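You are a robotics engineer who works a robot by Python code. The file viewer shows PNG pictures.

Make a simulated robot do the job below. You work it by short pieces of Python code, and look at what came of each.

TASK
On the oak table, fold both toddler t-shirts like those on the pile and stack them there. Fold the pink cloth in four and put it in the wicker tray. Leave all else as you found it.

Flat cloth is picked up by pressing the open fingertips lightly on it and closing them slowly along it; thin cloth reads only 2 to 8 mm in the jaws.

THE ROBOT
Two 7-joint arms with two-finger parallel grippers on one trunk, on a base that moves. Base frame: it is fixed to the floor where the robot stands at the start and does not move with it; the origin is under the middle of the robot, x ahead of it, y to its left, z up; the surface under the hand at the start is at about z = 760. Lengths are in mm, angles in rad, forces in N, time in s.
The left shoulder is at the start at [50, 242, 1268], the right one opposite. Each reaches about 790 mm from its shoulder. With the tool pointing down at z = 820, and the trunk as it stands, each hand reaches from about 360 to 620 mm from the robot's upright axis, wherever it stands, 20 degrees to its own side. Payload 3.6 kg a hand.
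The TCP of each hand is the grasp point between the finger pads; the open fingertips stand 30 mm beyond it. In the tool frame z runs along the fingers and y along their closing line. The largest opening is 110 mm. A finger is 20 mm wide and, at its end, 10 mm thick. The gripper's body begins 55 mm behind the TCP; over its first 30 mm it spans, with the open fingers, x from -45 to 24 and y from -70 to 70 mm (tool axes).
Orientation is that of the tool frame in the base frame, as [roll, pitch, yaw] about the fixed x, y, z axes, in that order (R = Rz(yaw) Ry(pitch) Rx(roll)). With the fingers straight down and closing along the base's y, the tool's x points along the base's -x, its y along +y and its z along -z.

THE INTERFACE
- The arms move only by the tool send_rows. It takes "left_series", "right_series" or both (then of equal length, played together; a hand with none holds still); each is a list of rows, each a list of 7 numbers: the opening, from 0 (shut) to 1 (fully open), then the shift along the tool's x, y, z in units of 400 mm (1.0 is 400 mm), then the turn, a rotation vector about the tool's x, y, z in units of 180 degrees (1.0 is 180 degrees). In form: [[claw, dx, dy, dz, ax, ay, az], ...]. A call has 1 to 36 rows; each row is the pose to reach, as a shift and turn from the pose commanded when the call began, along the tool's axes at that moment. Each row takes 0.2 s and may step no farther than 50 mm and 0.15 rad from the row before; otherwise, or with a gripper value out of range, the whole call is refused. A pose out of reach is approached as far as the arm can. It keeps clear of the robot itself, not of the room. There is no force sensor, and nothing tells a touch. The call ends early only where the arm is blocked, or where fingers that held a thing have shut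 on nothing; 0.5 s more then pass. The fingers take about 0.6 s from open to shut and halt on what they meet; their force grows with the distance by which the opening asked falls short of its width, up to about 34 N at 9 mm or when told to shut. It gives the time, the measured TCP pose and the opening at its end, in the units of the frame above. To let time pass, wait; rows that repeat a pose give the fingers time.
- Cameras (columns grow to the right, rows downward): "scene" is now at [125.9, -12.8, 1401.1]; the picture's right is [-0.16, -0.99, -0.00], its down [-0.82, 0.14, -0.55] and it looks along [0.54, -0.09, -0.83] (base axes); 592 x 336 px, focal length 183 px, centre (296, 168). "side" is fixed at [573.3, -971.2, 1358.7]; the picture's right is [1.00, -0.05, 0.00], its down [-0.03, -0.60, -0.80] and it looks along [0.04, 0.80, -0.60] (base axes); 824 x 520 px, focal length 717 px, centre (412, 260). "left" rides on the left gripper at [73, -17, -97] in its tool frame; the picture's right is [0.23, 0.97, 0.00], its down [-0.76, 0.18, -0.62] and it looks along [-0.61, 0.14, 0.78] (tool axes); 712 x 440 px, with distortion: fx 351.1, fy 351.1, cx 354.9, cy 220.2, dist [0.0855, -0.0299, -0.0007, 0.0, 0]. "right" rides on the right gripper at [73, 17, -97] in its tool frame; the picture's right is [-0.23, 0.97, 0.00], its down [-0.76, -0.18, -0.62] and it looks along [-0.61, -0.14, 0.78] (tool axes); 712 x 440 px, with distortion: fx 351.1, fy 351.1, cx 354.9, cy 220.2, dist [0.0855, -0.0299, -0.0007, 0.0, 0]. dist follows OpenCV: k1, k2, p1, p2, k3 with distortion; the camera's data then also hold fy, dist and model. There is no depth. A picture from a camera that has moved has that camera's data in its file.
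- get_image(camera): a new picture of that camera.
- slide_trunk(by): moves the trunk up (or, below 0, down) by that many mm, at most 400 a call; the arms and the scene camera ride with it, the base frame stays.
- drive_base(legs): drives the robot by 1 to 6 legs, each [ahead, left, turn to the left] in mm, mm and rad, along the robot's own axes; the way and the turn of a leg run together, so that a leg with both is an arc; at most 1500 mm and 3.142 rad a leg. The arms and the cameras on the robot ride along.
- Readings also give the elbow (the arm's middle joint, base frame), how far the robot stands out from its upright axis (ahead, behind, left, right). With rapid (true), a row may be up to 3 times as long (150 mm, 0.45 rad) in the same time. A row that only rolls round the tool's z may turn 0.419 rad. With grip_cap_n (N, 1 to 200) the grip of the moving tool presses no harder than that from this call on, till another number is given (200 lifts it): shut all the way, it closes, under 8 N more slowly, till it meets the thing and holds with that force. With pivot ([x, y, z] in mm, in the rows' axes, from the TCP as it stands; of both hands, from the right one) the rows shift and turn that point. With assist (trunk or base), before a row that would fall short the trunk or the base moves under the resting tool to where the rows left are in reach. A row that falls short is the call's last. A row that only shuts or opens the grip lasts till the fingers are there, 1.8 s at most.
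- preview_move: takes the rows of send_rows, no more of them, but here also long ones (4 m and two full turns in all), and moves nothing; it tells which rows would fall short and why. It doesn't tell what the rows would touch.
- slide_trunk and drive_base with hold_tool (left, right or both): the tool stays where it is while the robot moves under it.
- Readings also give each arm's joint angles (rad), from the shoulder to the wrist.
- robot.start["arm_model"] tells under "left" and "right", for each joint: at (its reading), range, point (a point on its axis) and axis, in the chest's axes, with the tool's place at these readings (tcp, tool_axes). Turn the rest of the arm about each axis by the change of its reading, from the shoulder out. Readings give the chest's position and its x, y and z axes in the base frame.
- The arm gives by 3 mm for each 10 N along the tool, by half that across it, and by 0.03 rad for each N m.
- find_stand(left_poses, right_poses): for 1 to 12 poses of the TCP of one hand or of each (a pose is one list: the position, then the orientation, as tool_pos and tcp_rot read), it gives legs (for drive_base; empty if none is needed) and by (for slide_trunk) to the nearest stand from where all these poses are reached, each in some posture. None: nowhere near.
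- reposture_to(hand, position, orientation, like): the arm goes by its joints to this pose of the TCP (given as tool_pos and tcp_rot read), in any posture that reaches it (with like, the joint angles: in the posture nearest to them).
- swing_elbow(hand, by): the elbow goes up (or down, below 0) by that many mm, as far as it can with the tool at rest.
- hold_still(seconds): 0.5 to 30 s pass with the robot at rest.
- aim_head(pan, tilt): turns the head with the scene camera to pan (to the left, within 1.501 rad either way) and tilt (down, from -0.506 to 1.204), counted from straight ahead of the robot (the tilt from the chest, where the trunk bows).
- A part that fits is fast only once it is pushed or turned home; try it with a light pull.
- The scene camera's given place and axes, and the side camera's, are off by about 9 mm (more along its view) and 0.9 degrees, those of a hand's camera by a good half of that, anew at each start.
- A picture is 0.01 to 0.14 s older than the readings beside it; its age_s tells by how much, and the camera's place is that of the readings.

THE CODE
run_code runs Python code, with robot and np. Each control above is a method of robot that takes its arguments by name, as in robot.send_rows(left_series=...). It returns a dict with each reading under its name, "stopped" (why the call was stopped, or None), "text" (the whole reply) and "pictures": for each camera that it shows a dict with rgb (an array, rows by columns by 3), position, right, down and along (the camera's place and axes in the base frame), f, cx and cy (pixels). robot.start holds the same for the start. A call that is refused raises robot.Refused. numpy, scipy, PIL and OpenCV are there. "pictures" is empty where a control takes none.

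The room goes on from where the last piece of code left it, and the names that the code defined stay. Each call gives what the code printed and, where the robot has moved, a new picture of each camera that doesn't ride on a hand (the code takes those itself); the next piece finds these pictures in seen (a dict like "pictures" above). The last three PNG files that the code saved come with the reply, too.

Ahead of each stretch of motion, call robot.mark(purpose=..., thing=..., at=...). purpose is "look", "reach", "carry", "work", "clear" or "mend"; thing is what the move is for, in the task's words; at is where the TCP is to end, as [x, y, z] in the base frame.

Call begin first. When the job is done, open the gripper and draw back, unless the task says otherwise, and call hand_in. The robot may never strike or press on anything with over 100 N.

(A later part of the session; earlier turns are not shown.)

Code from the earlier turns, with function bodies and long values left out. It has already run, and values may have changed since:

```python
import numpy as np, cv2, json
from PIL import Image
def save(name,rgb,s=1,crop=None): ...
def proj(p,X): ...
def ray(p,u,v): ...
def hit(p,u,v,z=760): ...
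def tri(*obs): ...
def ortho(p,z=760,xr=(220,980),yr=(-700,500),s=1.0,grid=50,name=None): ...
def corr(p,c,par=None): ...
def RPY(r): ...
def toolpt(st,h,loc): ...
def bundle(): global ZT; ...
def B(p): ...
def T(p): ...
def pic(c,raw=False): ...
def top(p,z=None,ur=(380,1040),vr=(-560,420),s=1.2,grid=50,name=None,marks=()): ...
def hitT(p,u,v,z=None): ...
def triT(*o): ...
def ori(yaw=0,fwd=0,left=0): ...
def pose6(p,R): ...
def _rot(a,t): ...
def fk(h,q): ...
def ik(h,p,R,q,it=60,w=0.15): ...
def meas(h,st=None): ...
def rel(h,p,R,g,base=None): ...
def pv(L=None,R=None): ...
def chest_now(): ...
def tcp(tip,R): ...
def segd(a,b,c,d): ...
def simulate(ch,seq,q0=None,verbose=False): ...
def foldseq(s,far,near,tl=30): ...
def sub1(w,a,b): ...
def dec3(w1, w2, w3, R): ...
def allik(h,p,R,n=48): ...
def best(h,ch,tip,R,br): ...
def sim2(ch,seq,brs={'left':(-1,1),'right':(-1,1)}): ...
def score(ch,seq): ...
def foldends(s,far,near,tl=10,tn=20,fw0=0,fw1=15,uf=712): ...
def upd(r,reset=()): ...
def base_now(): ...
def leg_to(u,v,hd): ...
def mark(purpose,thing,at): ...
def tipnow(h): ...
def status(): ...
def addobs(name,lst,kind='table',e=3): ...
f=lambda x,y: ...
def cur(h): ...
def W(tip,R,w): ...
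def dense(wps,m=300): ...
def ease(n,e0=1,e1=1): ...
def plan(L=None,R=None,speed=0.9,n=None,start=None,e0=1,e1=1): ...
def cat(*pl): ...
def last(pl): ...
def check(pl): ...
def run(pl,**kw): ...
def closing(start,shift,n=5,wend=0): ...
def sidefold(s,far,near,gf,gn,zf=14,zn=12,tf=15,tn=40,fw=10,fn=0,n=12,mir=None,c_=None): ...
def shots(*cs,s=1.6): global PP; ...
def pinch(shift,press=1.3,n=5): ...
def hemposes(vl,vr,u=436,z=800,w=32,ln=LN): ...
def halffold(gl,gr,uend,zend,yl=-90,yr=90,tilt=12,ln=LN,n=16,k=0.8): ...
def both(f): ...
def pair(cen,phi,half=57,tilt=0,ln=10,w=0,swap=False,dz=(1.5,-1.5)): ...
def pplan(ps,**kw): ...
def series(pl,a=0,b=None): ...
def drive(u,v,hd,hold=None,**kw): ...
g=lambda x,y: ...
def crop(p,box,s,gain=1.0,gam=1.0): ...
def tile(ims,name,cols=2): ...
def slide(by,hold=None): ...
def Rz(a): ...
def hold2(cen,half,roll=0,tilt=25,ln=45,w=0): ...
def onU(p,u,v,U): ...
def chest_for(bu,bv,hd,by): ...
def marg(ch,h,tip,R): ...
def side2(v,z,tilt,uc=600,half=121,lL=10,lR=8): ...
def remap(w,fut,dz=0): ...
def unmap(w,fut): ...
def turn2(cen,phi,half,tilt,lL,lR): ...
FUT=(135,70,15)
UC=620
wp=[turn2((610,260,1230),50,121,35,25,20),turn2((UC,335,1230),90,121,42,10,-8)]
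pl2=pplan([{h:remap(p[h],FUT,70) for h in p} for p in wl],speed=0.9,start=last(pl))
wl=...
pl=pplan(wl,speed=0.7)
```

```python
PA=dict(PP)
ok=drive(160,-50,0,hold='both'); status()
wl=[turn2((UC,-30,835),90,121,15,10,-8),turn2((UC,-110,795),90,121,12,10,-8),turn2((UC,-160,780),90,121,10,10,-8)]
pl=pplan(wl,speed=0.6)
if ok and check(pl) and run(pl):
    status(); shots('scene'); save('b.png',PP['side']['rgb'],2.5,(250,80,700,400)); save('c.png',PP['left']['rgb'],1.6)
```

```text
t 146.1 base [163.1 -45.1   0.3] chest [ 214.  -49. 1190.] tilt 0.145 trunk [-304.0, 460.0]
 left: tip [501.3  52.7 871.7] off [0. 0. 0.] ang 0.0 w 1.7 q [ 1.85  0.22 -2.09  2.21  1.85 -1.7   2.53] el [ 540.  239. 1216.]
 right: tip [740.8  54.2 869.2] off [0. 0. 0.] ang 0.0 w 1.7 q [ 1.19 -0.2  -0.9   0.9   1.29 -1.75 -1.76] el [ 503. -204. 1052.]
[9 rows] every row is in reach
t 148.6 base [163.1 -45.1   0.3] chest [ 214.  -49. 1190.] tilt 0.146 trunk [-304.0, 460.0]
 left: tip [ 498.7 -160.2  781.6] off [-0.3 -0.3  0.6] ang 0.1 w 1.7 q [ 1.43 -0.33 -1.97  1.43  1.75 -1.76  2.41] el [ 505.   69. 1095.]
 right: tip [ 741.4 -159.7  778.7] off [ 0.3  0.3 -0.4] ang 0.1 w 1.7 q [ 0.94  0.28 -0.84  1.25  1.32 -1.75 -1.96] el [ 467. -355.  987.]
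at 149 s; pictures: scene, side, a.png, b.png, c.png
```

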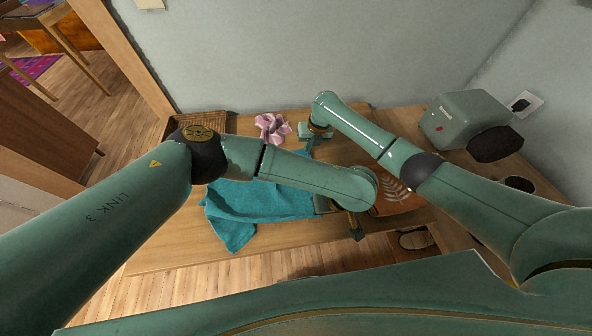

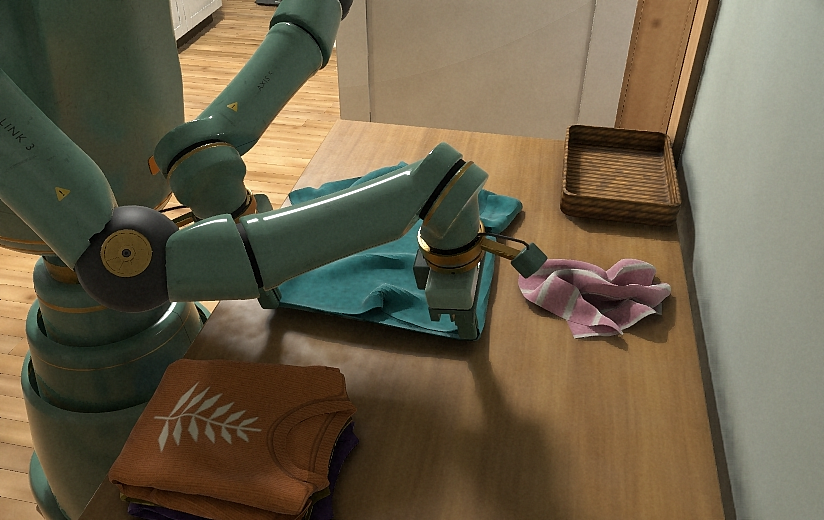

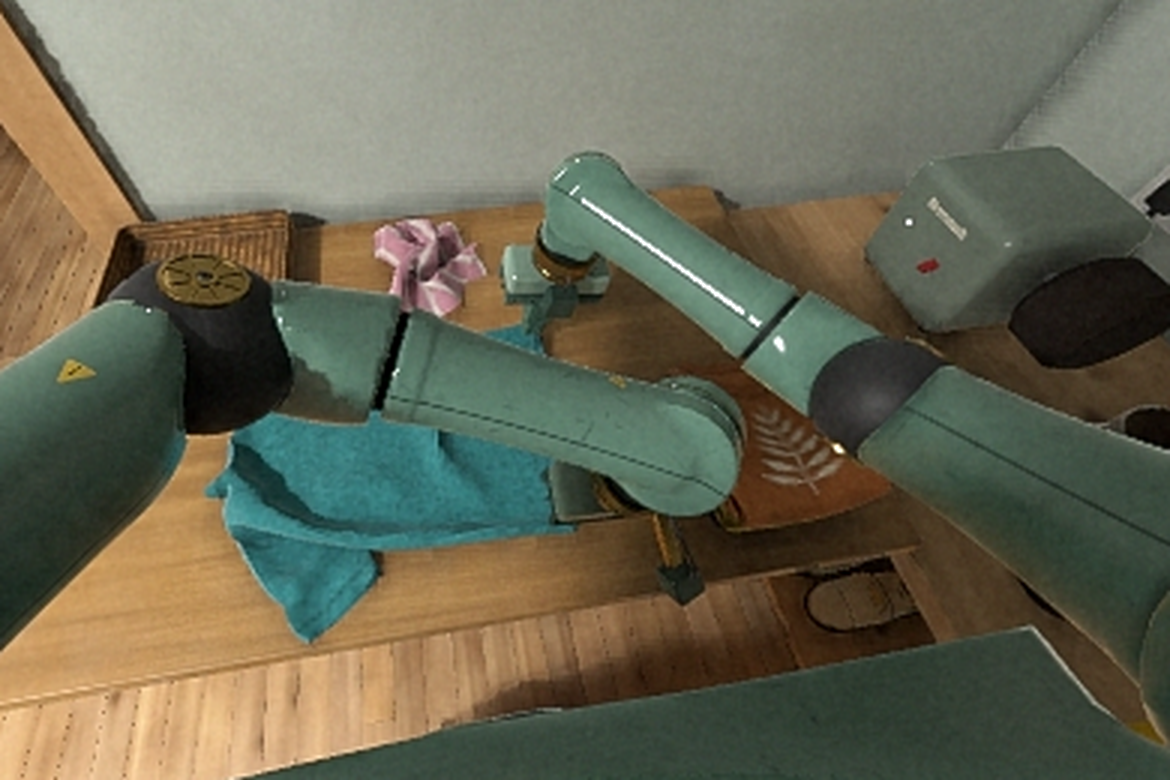

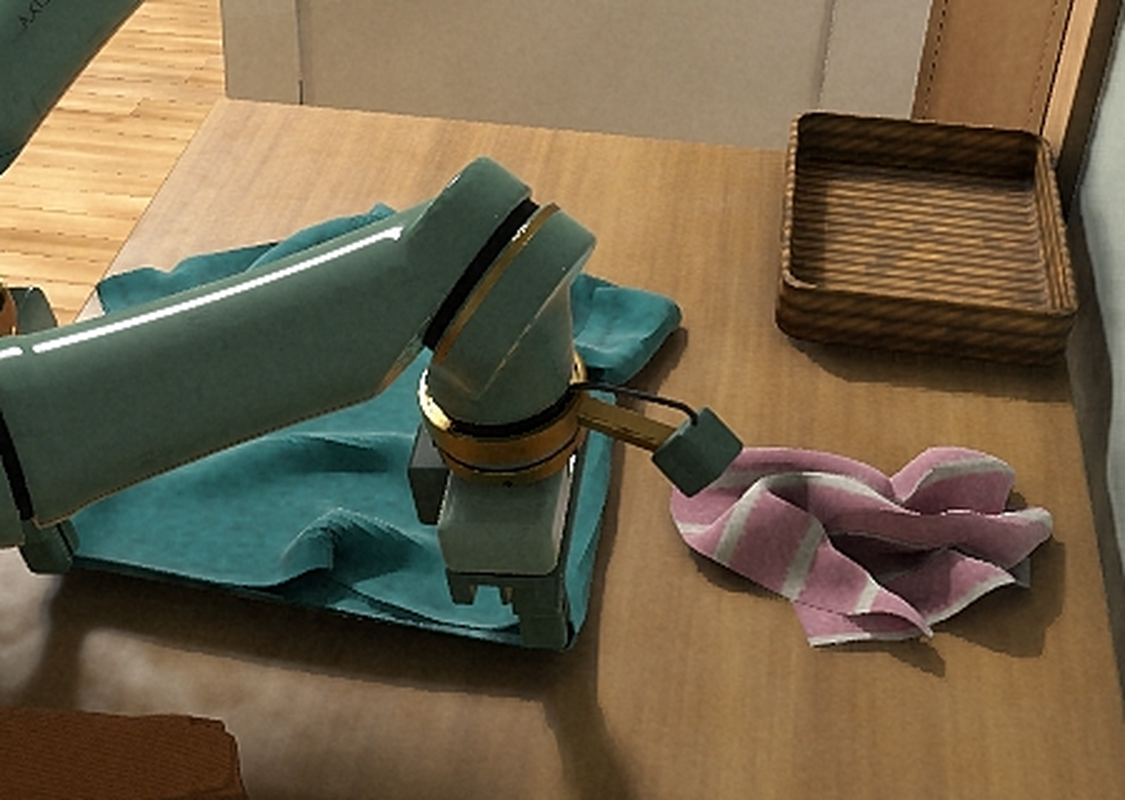

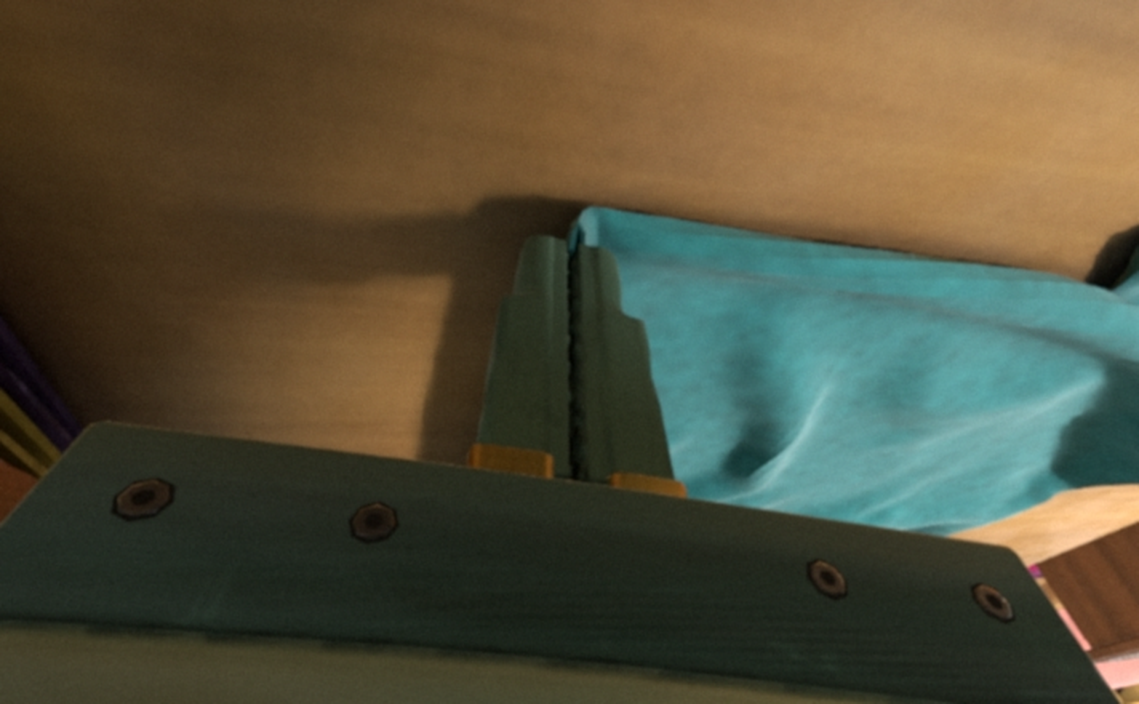

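```python
tl,Rl,_=cur('left');tr,Rr,_=cur('right')
rel1={'left':[W(tl+[0,-2,-4],Rl,14),W(tl+[0,-8,-2],Rl,28)],'right':[W(tr+[0,-2,-4],Rr,14),W(tr+[0,-8,-2],Rr,28)]}
mark('clear','teal t-shirt',tcp(tl+[0,-8,30],Rl))
pl=plan(L=[W(tl+[0,-8,45],ori(-5,8,8),34),W((580,20,890),ori(-40,0,0),60),W((700,215,900),ori(-90,0,0),100)],R=[W(tr+[0,-18,45],ori(175,8,8),34),W((720,-215,880),ori(130,0,0),70),W((700,-225,890),ori(90,0,0),100)],start=last(rel1),speed=0.97,e0=0)
if check(cat(rel1,pl)) and run(rel1):
    mark('reach','teal t-shirt, far sleeve and hem corner',(780,150,790))
    run(pl); status(); shots('left','right')
    tile([top(PP[c],z=765,ur=(380,880),vr=(-220,300),s=1.5) for c in('scene','side')],'c.png')
```

```text
[15 rows] every row is in reach
t 152.8 base [163.1 -45.1   0.3] chest [ 214.  -49. 1190.] tilt 0.145 trunk [-304.0, 460.0]
 left: tip [700.  215.1 900.3] off [0.1 0.2 0.3] ang 0.2 w 99.8 q [ 1.4   0.75 -1.3   1.53  1.98 -1.96 -0.19] el [ 467.  388. 1117.]
 right: tip [ 700.1 -224.9  890.1] off [ 0.1 -0.   0.1] ang 0.3 w 100.9 q [ 1.2   0.51 -1.03  1.52  1.91 -2.24  0.07] el [ 490. -418. 1060.]
at 153 s; pictures: scene, side, a.png, b.png, c.png
```

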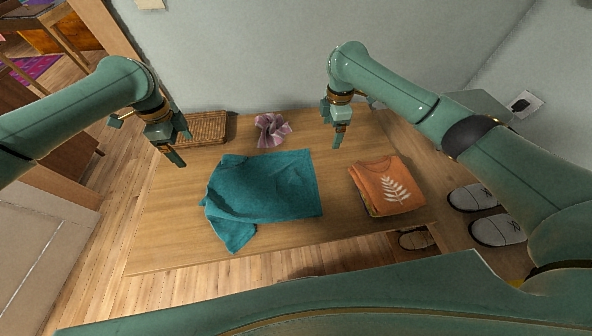

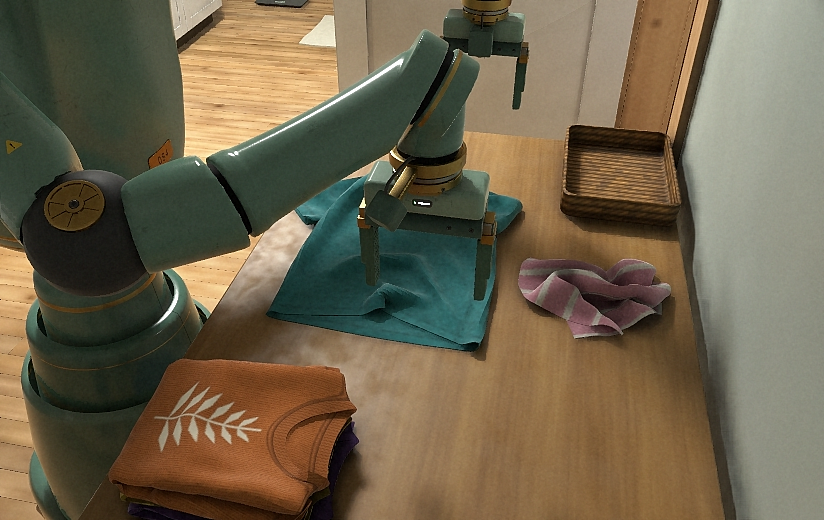

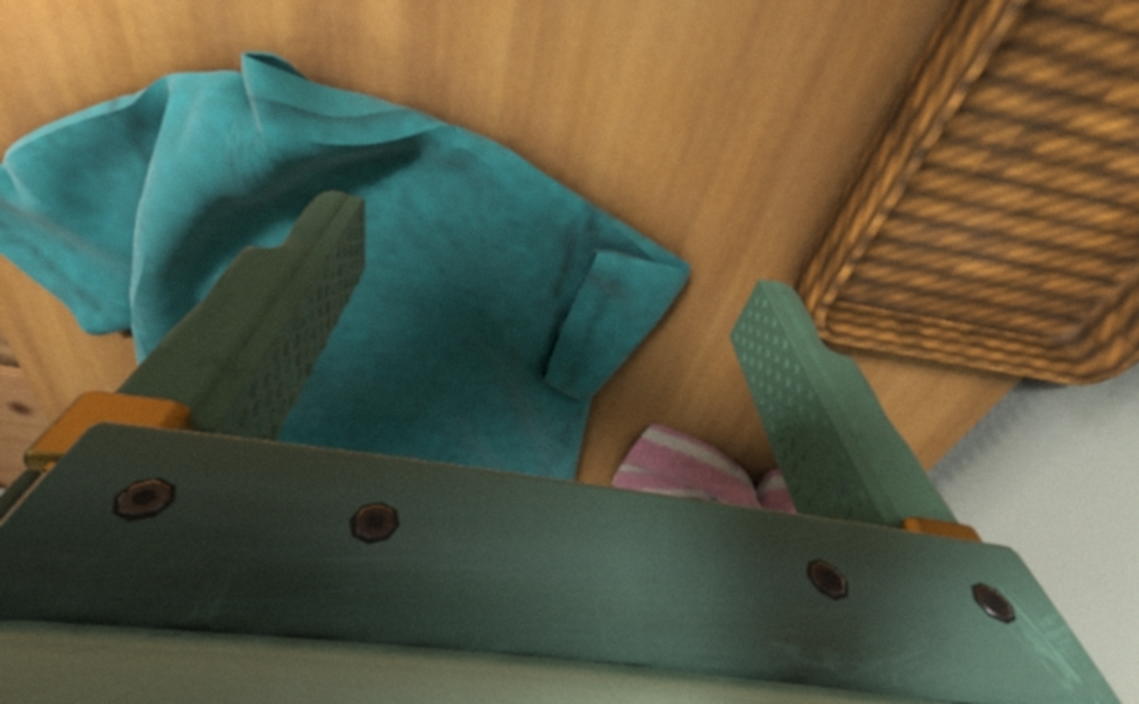

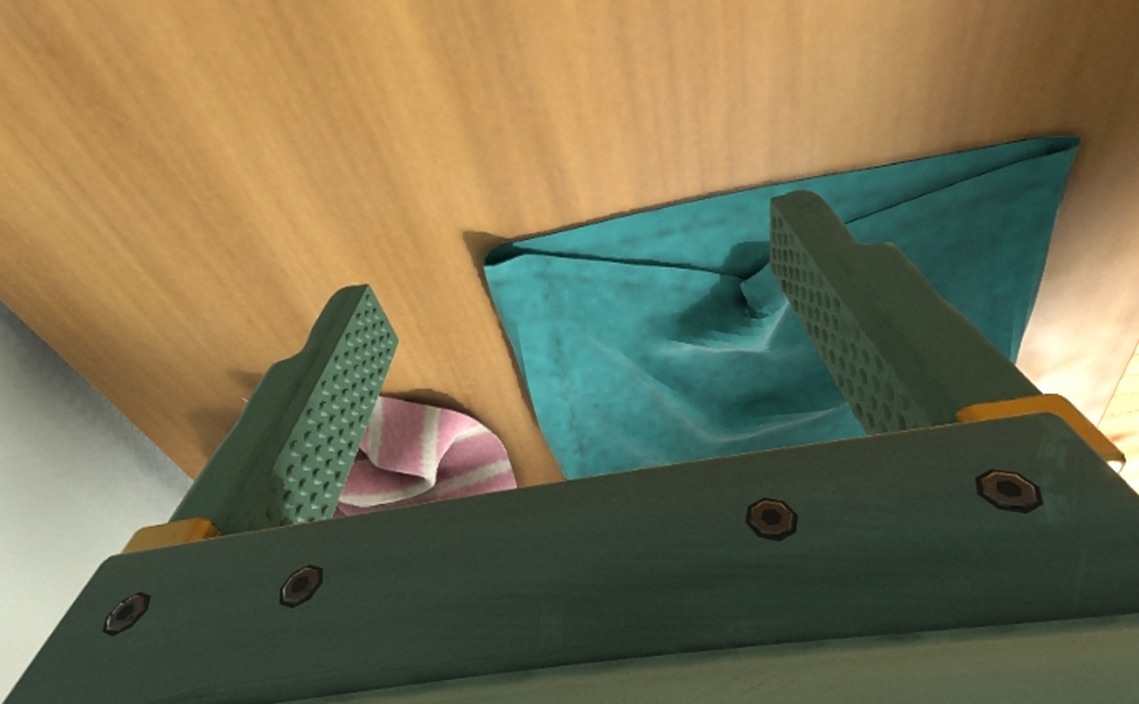

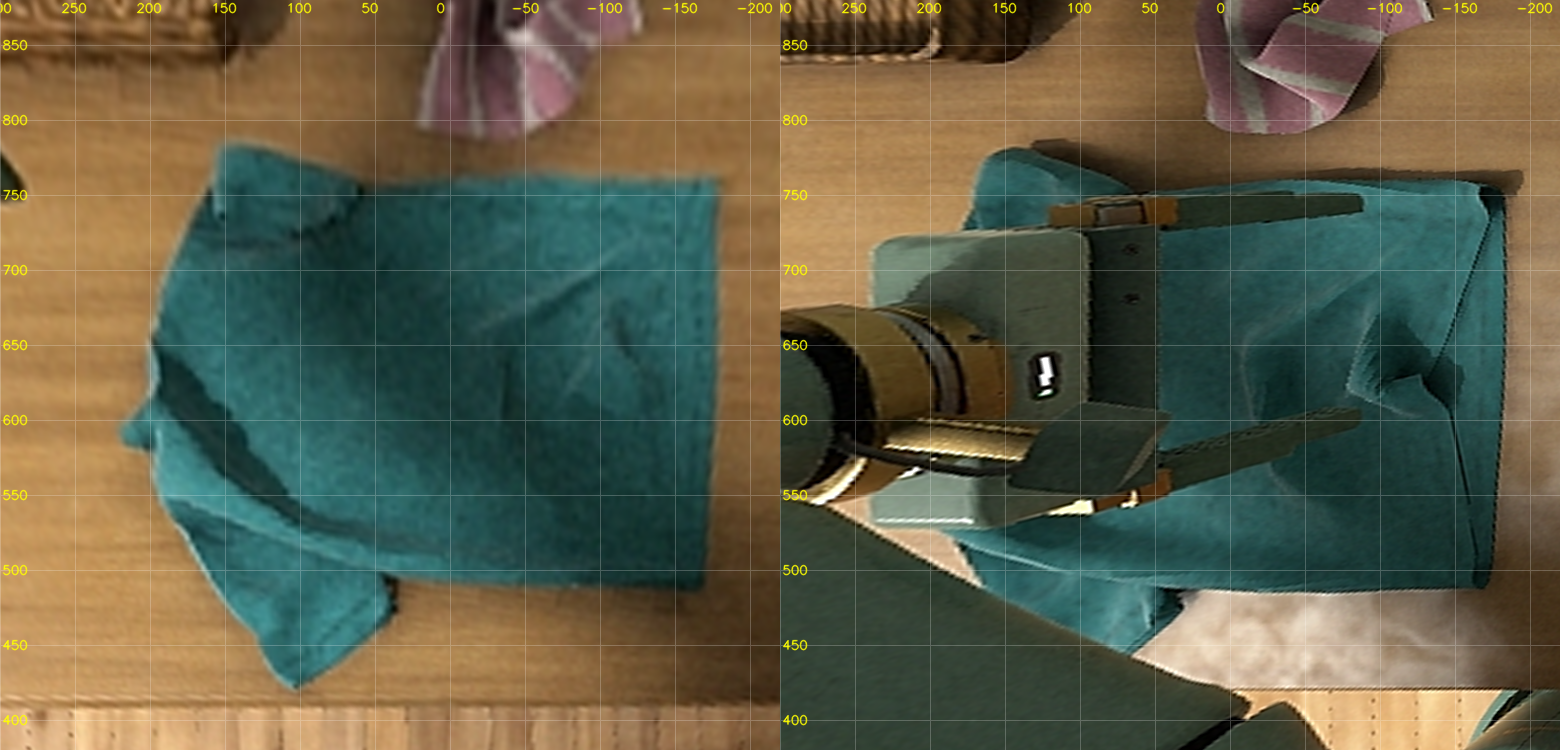

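```python
PT1=dict(PP)
Image.fromarray(crop(PP['left'],(0,10,460,290),3,1.5)[::-1,::-1]).save('a.png')
top(PP['left'],z=768,ur=(400,820),vr=(0,260),s=3,grid=20,name='b.png')
L_=PP['left'];S_=PP['scene']
print('far cuff top',hitT(L_,598/1.6,252/1.6,772),'low',hitT(L_,546/1.6,377/1.6,772),'fold top',hitT(L_,690/1.6,268/1.6,768))
save('c.png',PP['scene']['rgb'],8,(185,135,335,265))
```

```text
far cuff top [729.2178773  156.83315514 772.        ] low [720.36167875  67.75622955 772.        ] fold top [779.71161544 156.3302837  768.        ]
at 153 s; pictures: a.png, b.png, c.png
```

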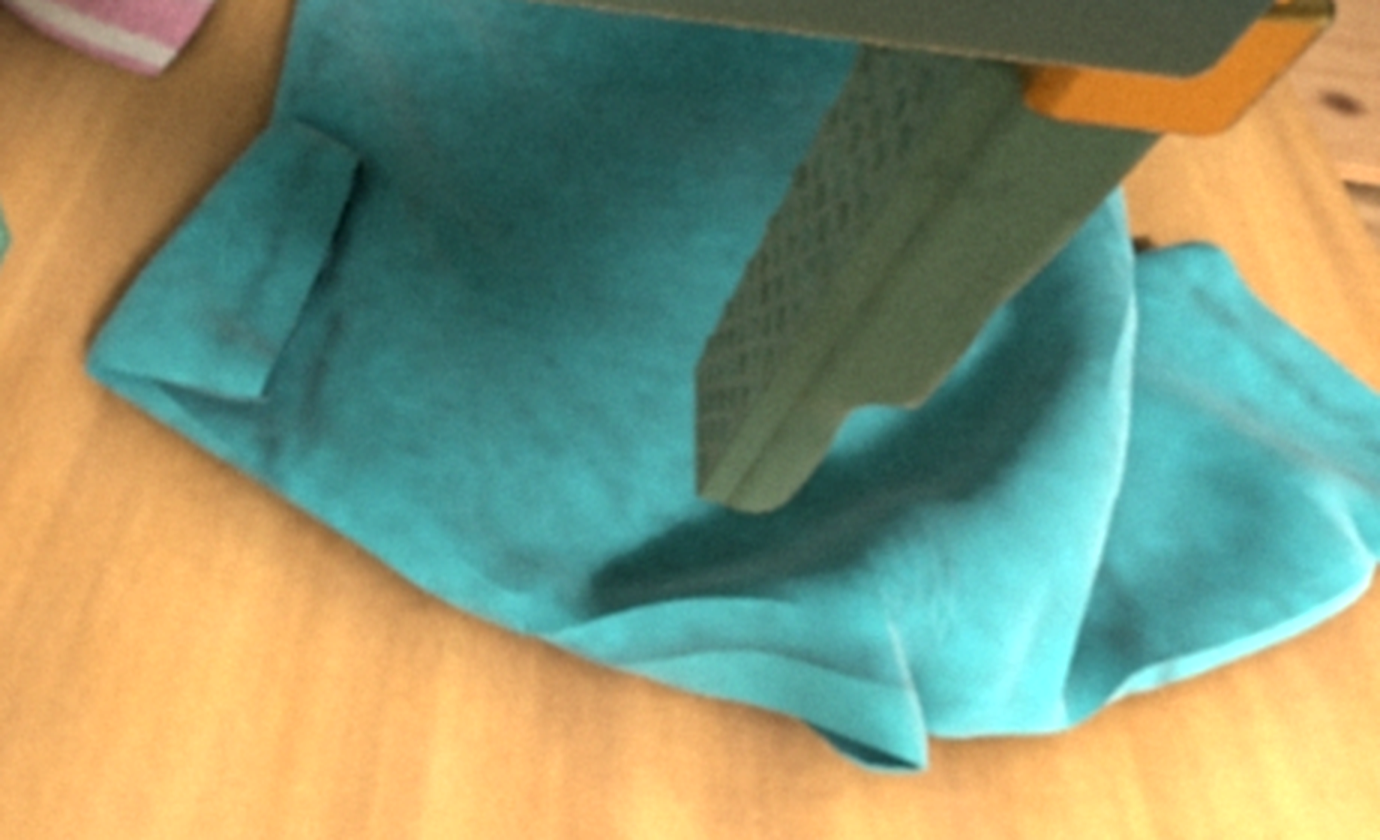

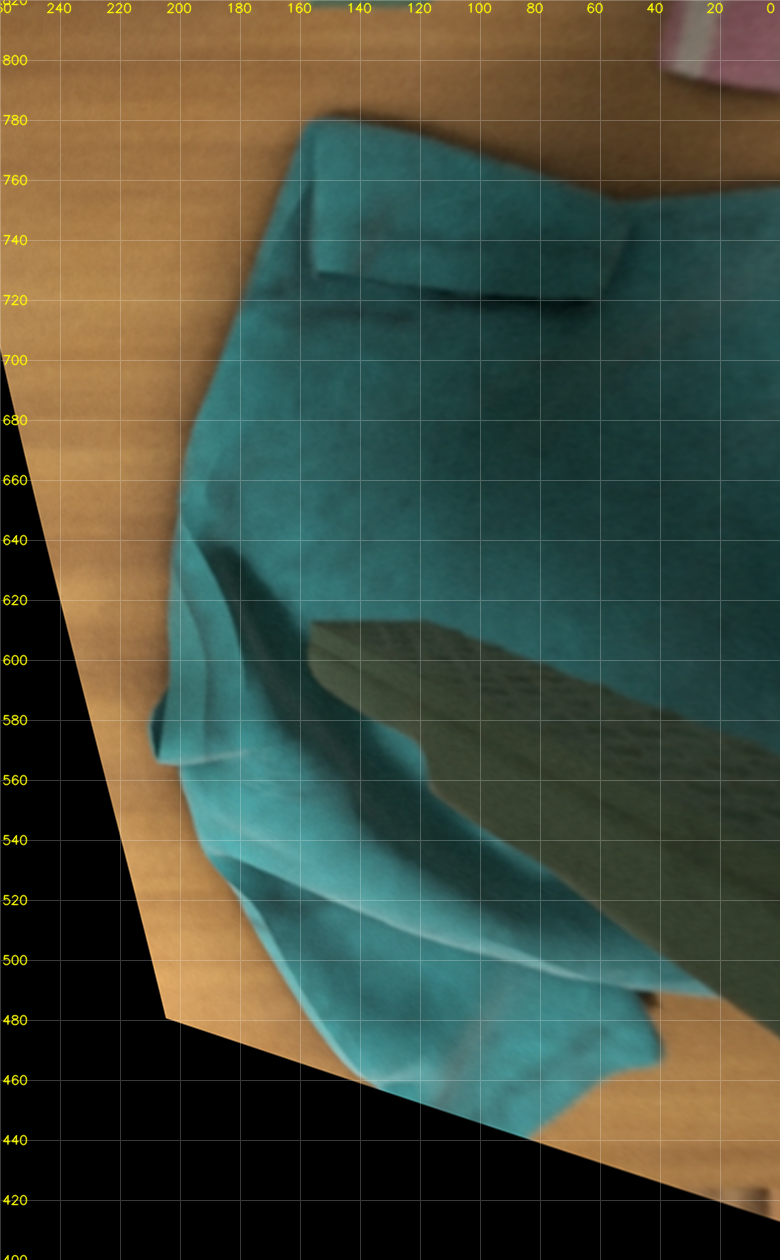

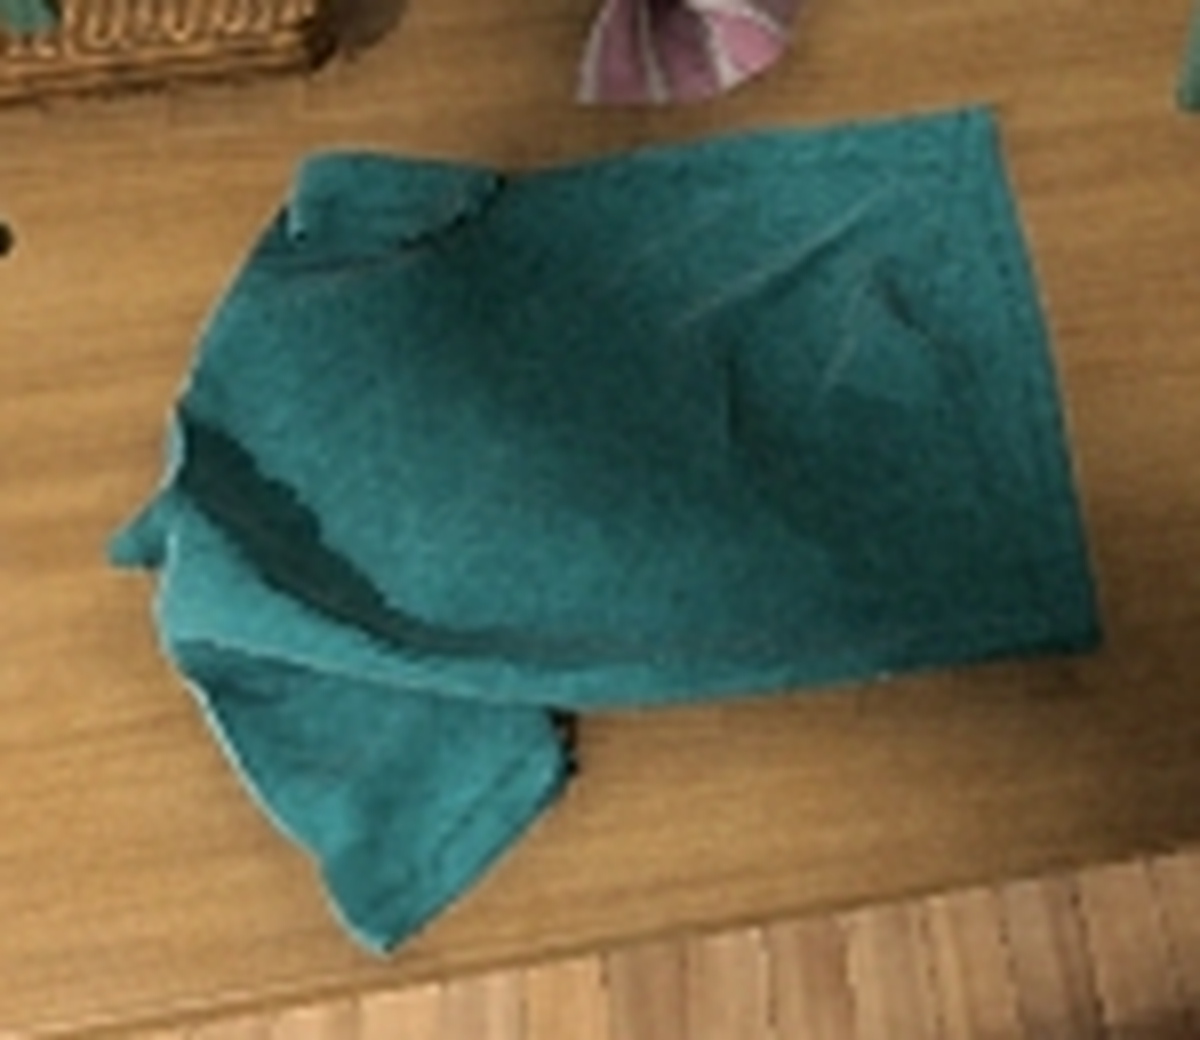

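```python
R_=PP['right']
for px in [(484,265),(520,370),(565,478),(1078,141),(1040,280)]: print(hitT(R_,px[0]/1.6,px[1]/1.6,763).round(1))
p1=plan(R=[W((660,-80,840),ori(90,0,0),45),W((622,0,790),ori(90,0,0),22),W((622,-15,766),ori(90,0,0),20)],L=[W((715,170,850),ori(-90,0,0),60),W((730,146,810),ori(-90,0,0),36)],speed=0.95)
p2=plan(R=[W((625,-100,765.5),ori(90,0,0),20),W((628,-178,765.5),ori(90,0,0),20)],start=last(p1),speed=0.45,e0=0,e1=0)
p3=plan(R=[W((640,-195,790),ori(90,0,0),22),W((720,-175,815),ori(90,0,0),24),W((746,-162,800),ori(90,0,0),24)],start=last(p2),speed=0.8,e0=0)
if check(cat(p1,p2,p3)):
    mark('work','teal t-shirt, smooth the back',(628,-178,796)); run(cat(p1,p2))
    mark('reach','teal t-shirt, far hem corner and cuff',(746,-162,790)); run(p3)
    status(); shots('left','right'); top(PP['scene'],z=765,ur=(380,880),vr=(-220,300),s=2,name='c.png')
```

```text
[ 759.8 -162.9  763. ]
[762.1 -89.5 763. ]
[759.7  15.7 763. ]
[ 488.9 -158.7  763. ]
[484.7 -85.5 763. ]
[21 rows] every row is in reach
t 158.3 base [163.1 -45.1   0.3] chest [ 214.  -48. 1190.] tilt 0.145 trunk [-304.0, 460.0]
 left: tip [730.  145.9 810.5] off [-0.  -0.1  0.5] ang 0.1 w 35.7 q [ 1.27  0.48 -1.32  1.23  1.74 -1.78 -0.3 ] el [ 496.  313. 1069.]
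 right: tip [ 745.9 -161.8  800.3] off [-0.1  0.3  0.3] ang 0.1 w 23.9 q [ 1.17  0.2  -1.07  1.02  1.54 -1.92 -0.27] el [ 507. -325. 1037.]
at 158 s; pictures: scene, side, a.png, b.png, c.png
```

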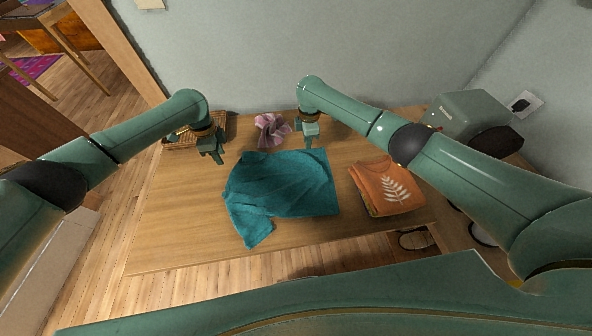

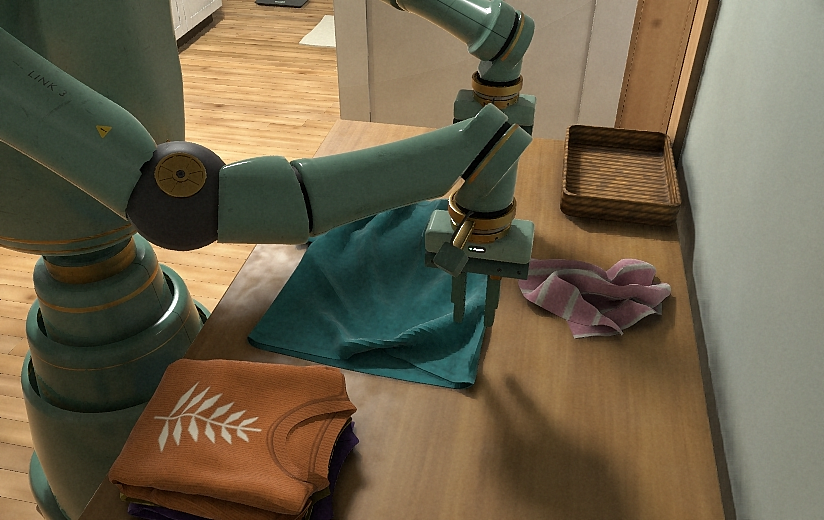

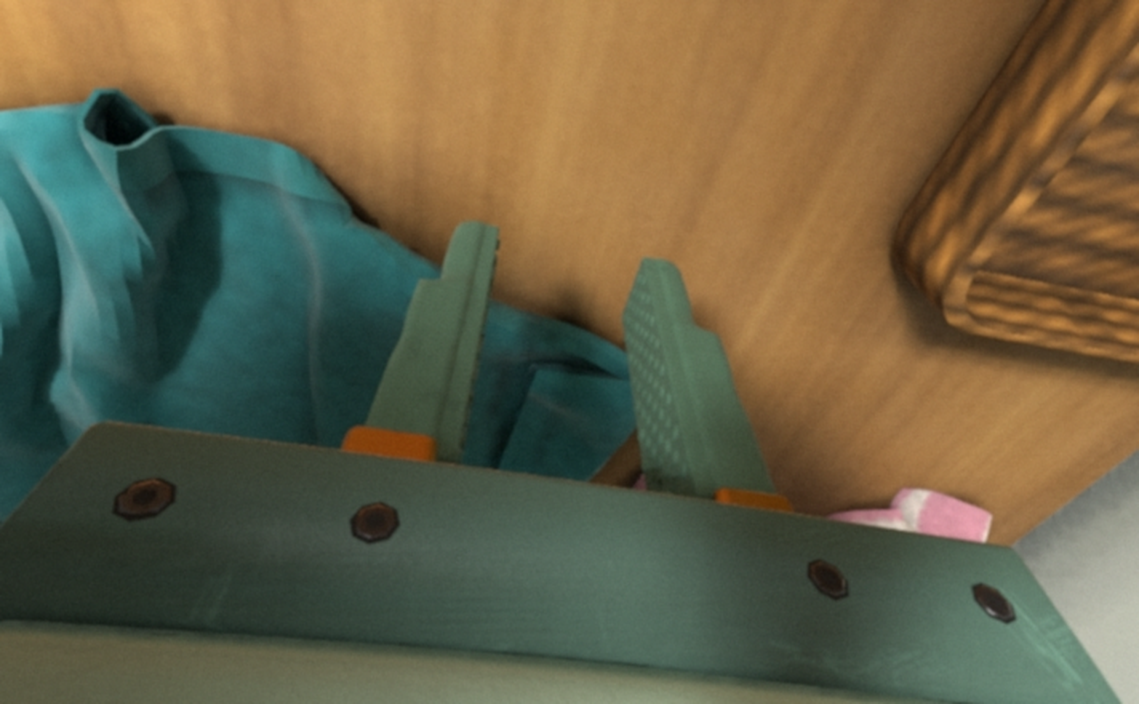

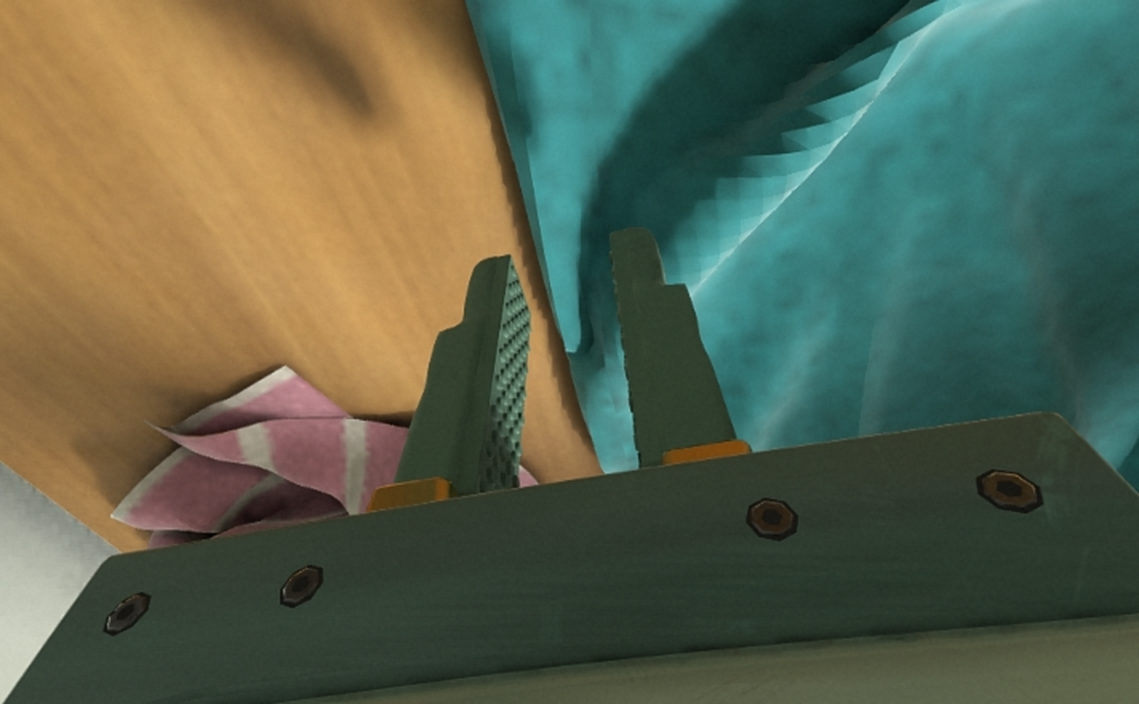

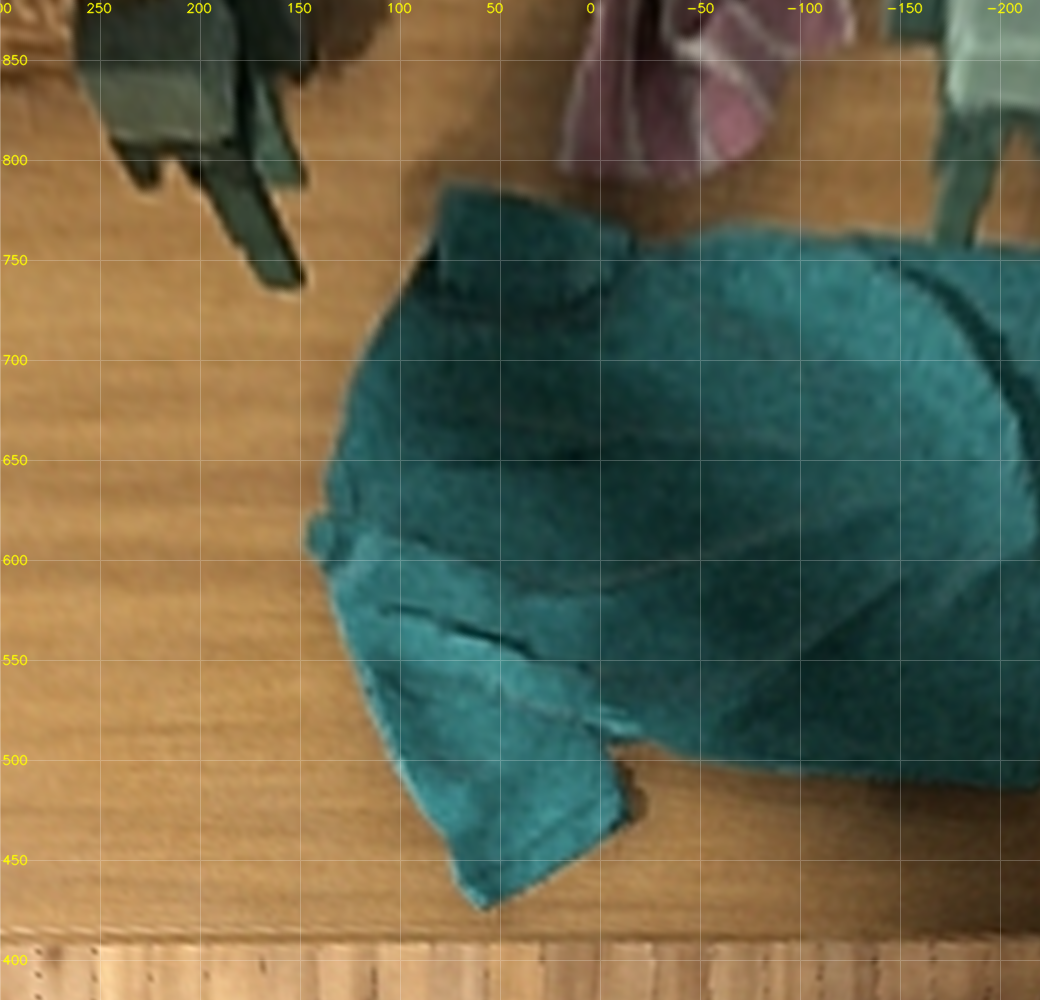

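```python
mark('mend','teal t-shirt, spread by the shoulders',(715,110,790))
pl=plan(R=[W((700,-130,840),ori(65,0,0),30),W((535,20,835),ori(0,3,0),34)],L=[W((725,100,840),ori(-120,0,0),34),W((718,15,835),ori(-180,-3,0),34)],speed=0.97)
if check(pl) and run(pl):
    drive(163,50,0); status(); shots('left','right'); top(PP['side'],z=765,ur=(380,880),vr=(-280,240),s=2,name='c.png')
```

```text
[13 rows] every row is in reach
t 162.8 base [159.7  46.2   0.4] chest [ 214.   47. 1191.] tilt 0.145 trunk [-304.0, 459.0]
 left: tip [718.2 108.1 835.1] off [0. 0. 0.] ang 0.0 w 35.7 q [ 1.29  0.16 -1.26  1.08  1.77 -1.96 -1.64] el [ 521.  309. 1068.]
 right: tip [535. 114. 835.] off [0. 0. 0.] ang 0.0 w 33.8 q [ 1.18  0.03 -1.46  1.68  1.71 -2.12  2.31] el [ 503. -174. 1030.]
at 163 s; pictures: scene, side, a.png, b.png, c.png
```

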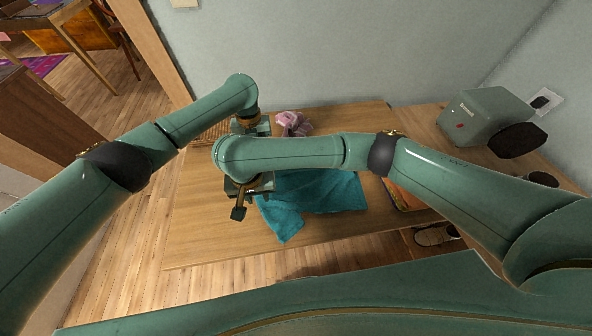

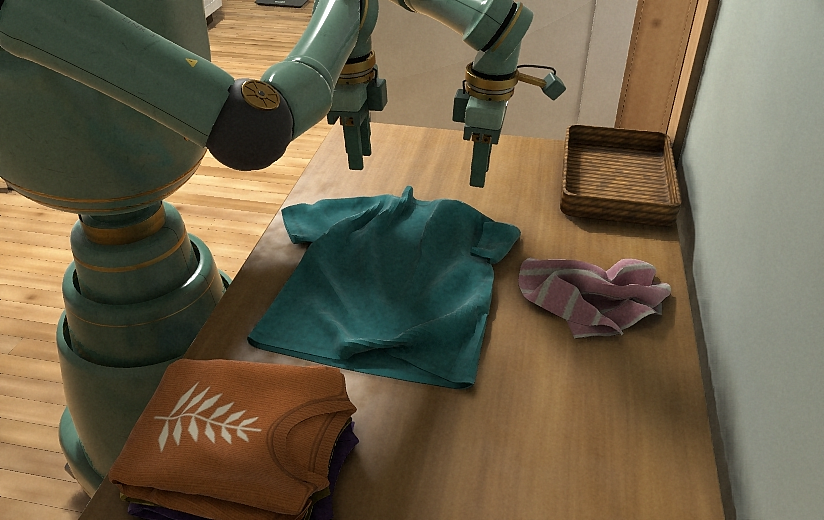

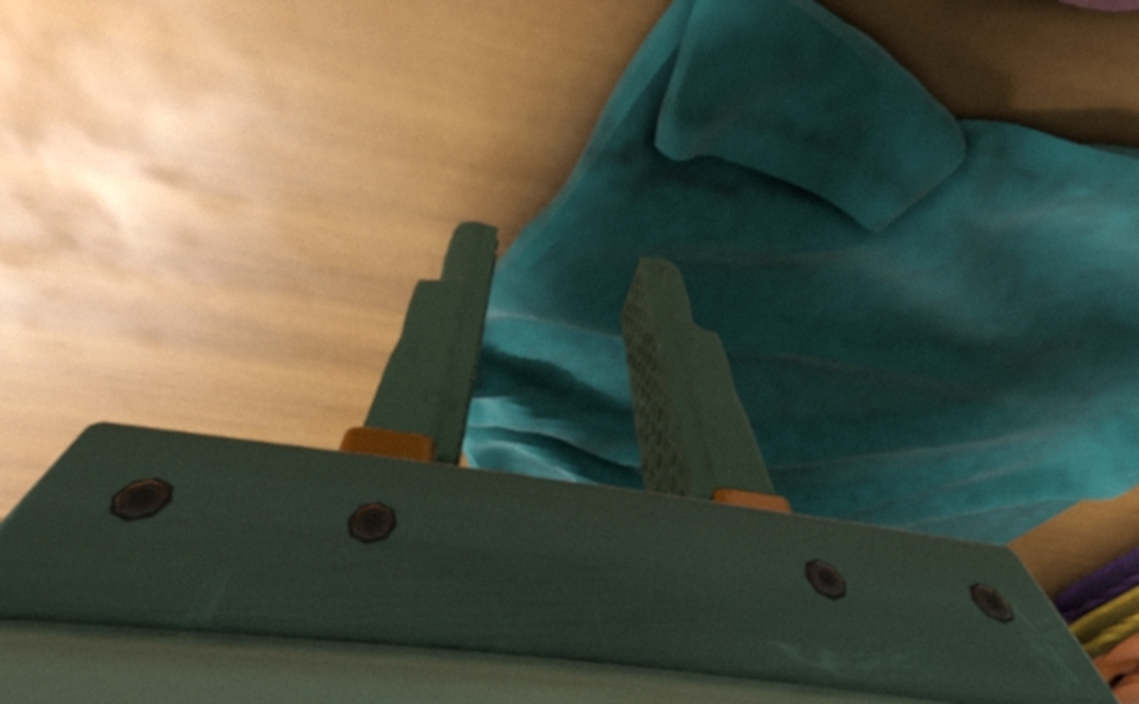

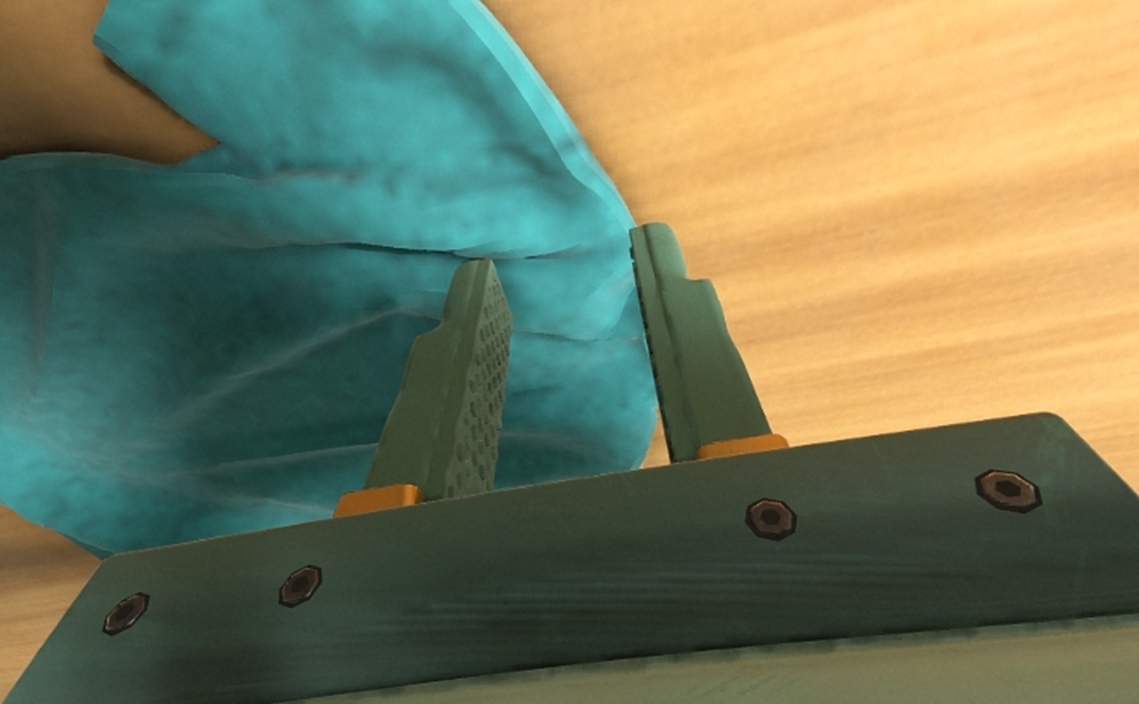

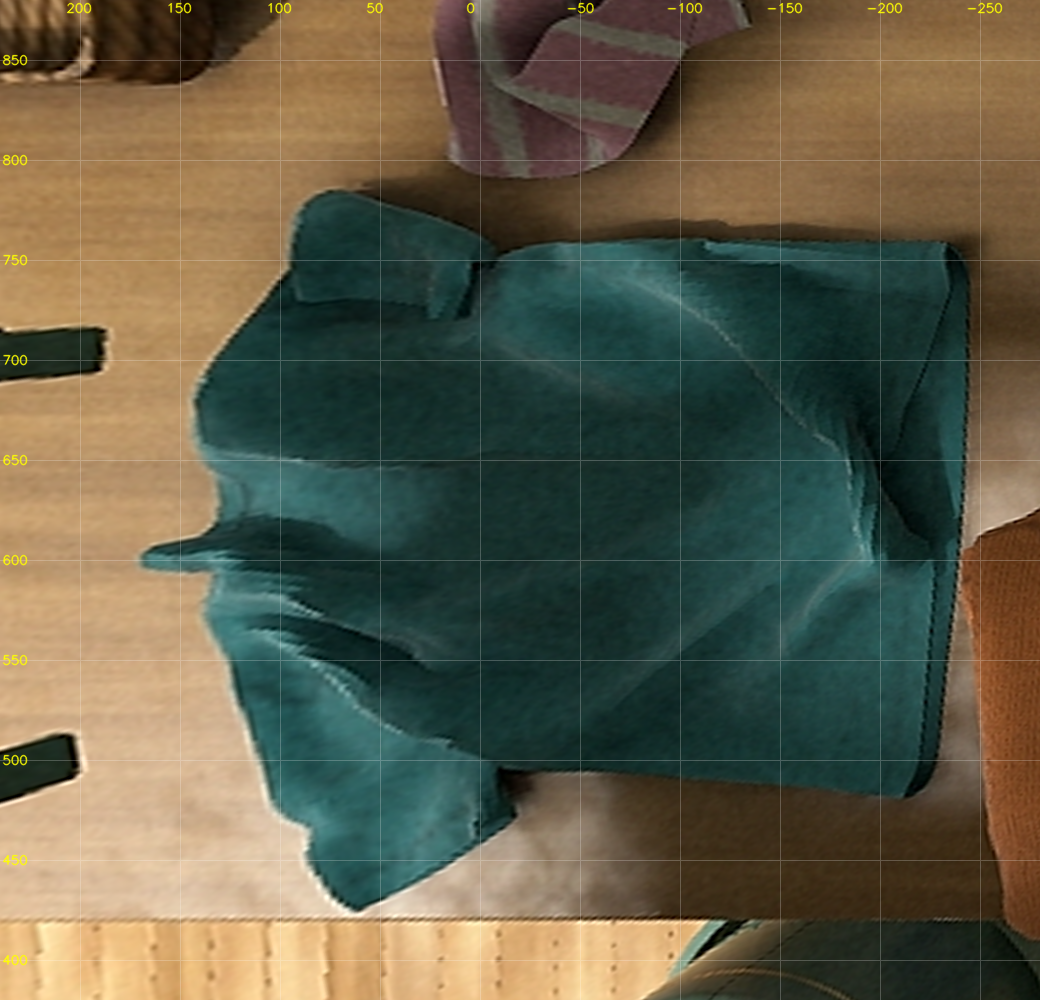

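```python
tile([top(PP['left'],z=766,ur=(480,800),vr=(0,180),s=3.2,grid=20),top(PP['right'],z=763,ur=(480,800),vr=(0,180),s=3.2,grid=20)],'a.png')
```

```text
at 163 s; pictures: a.png
```

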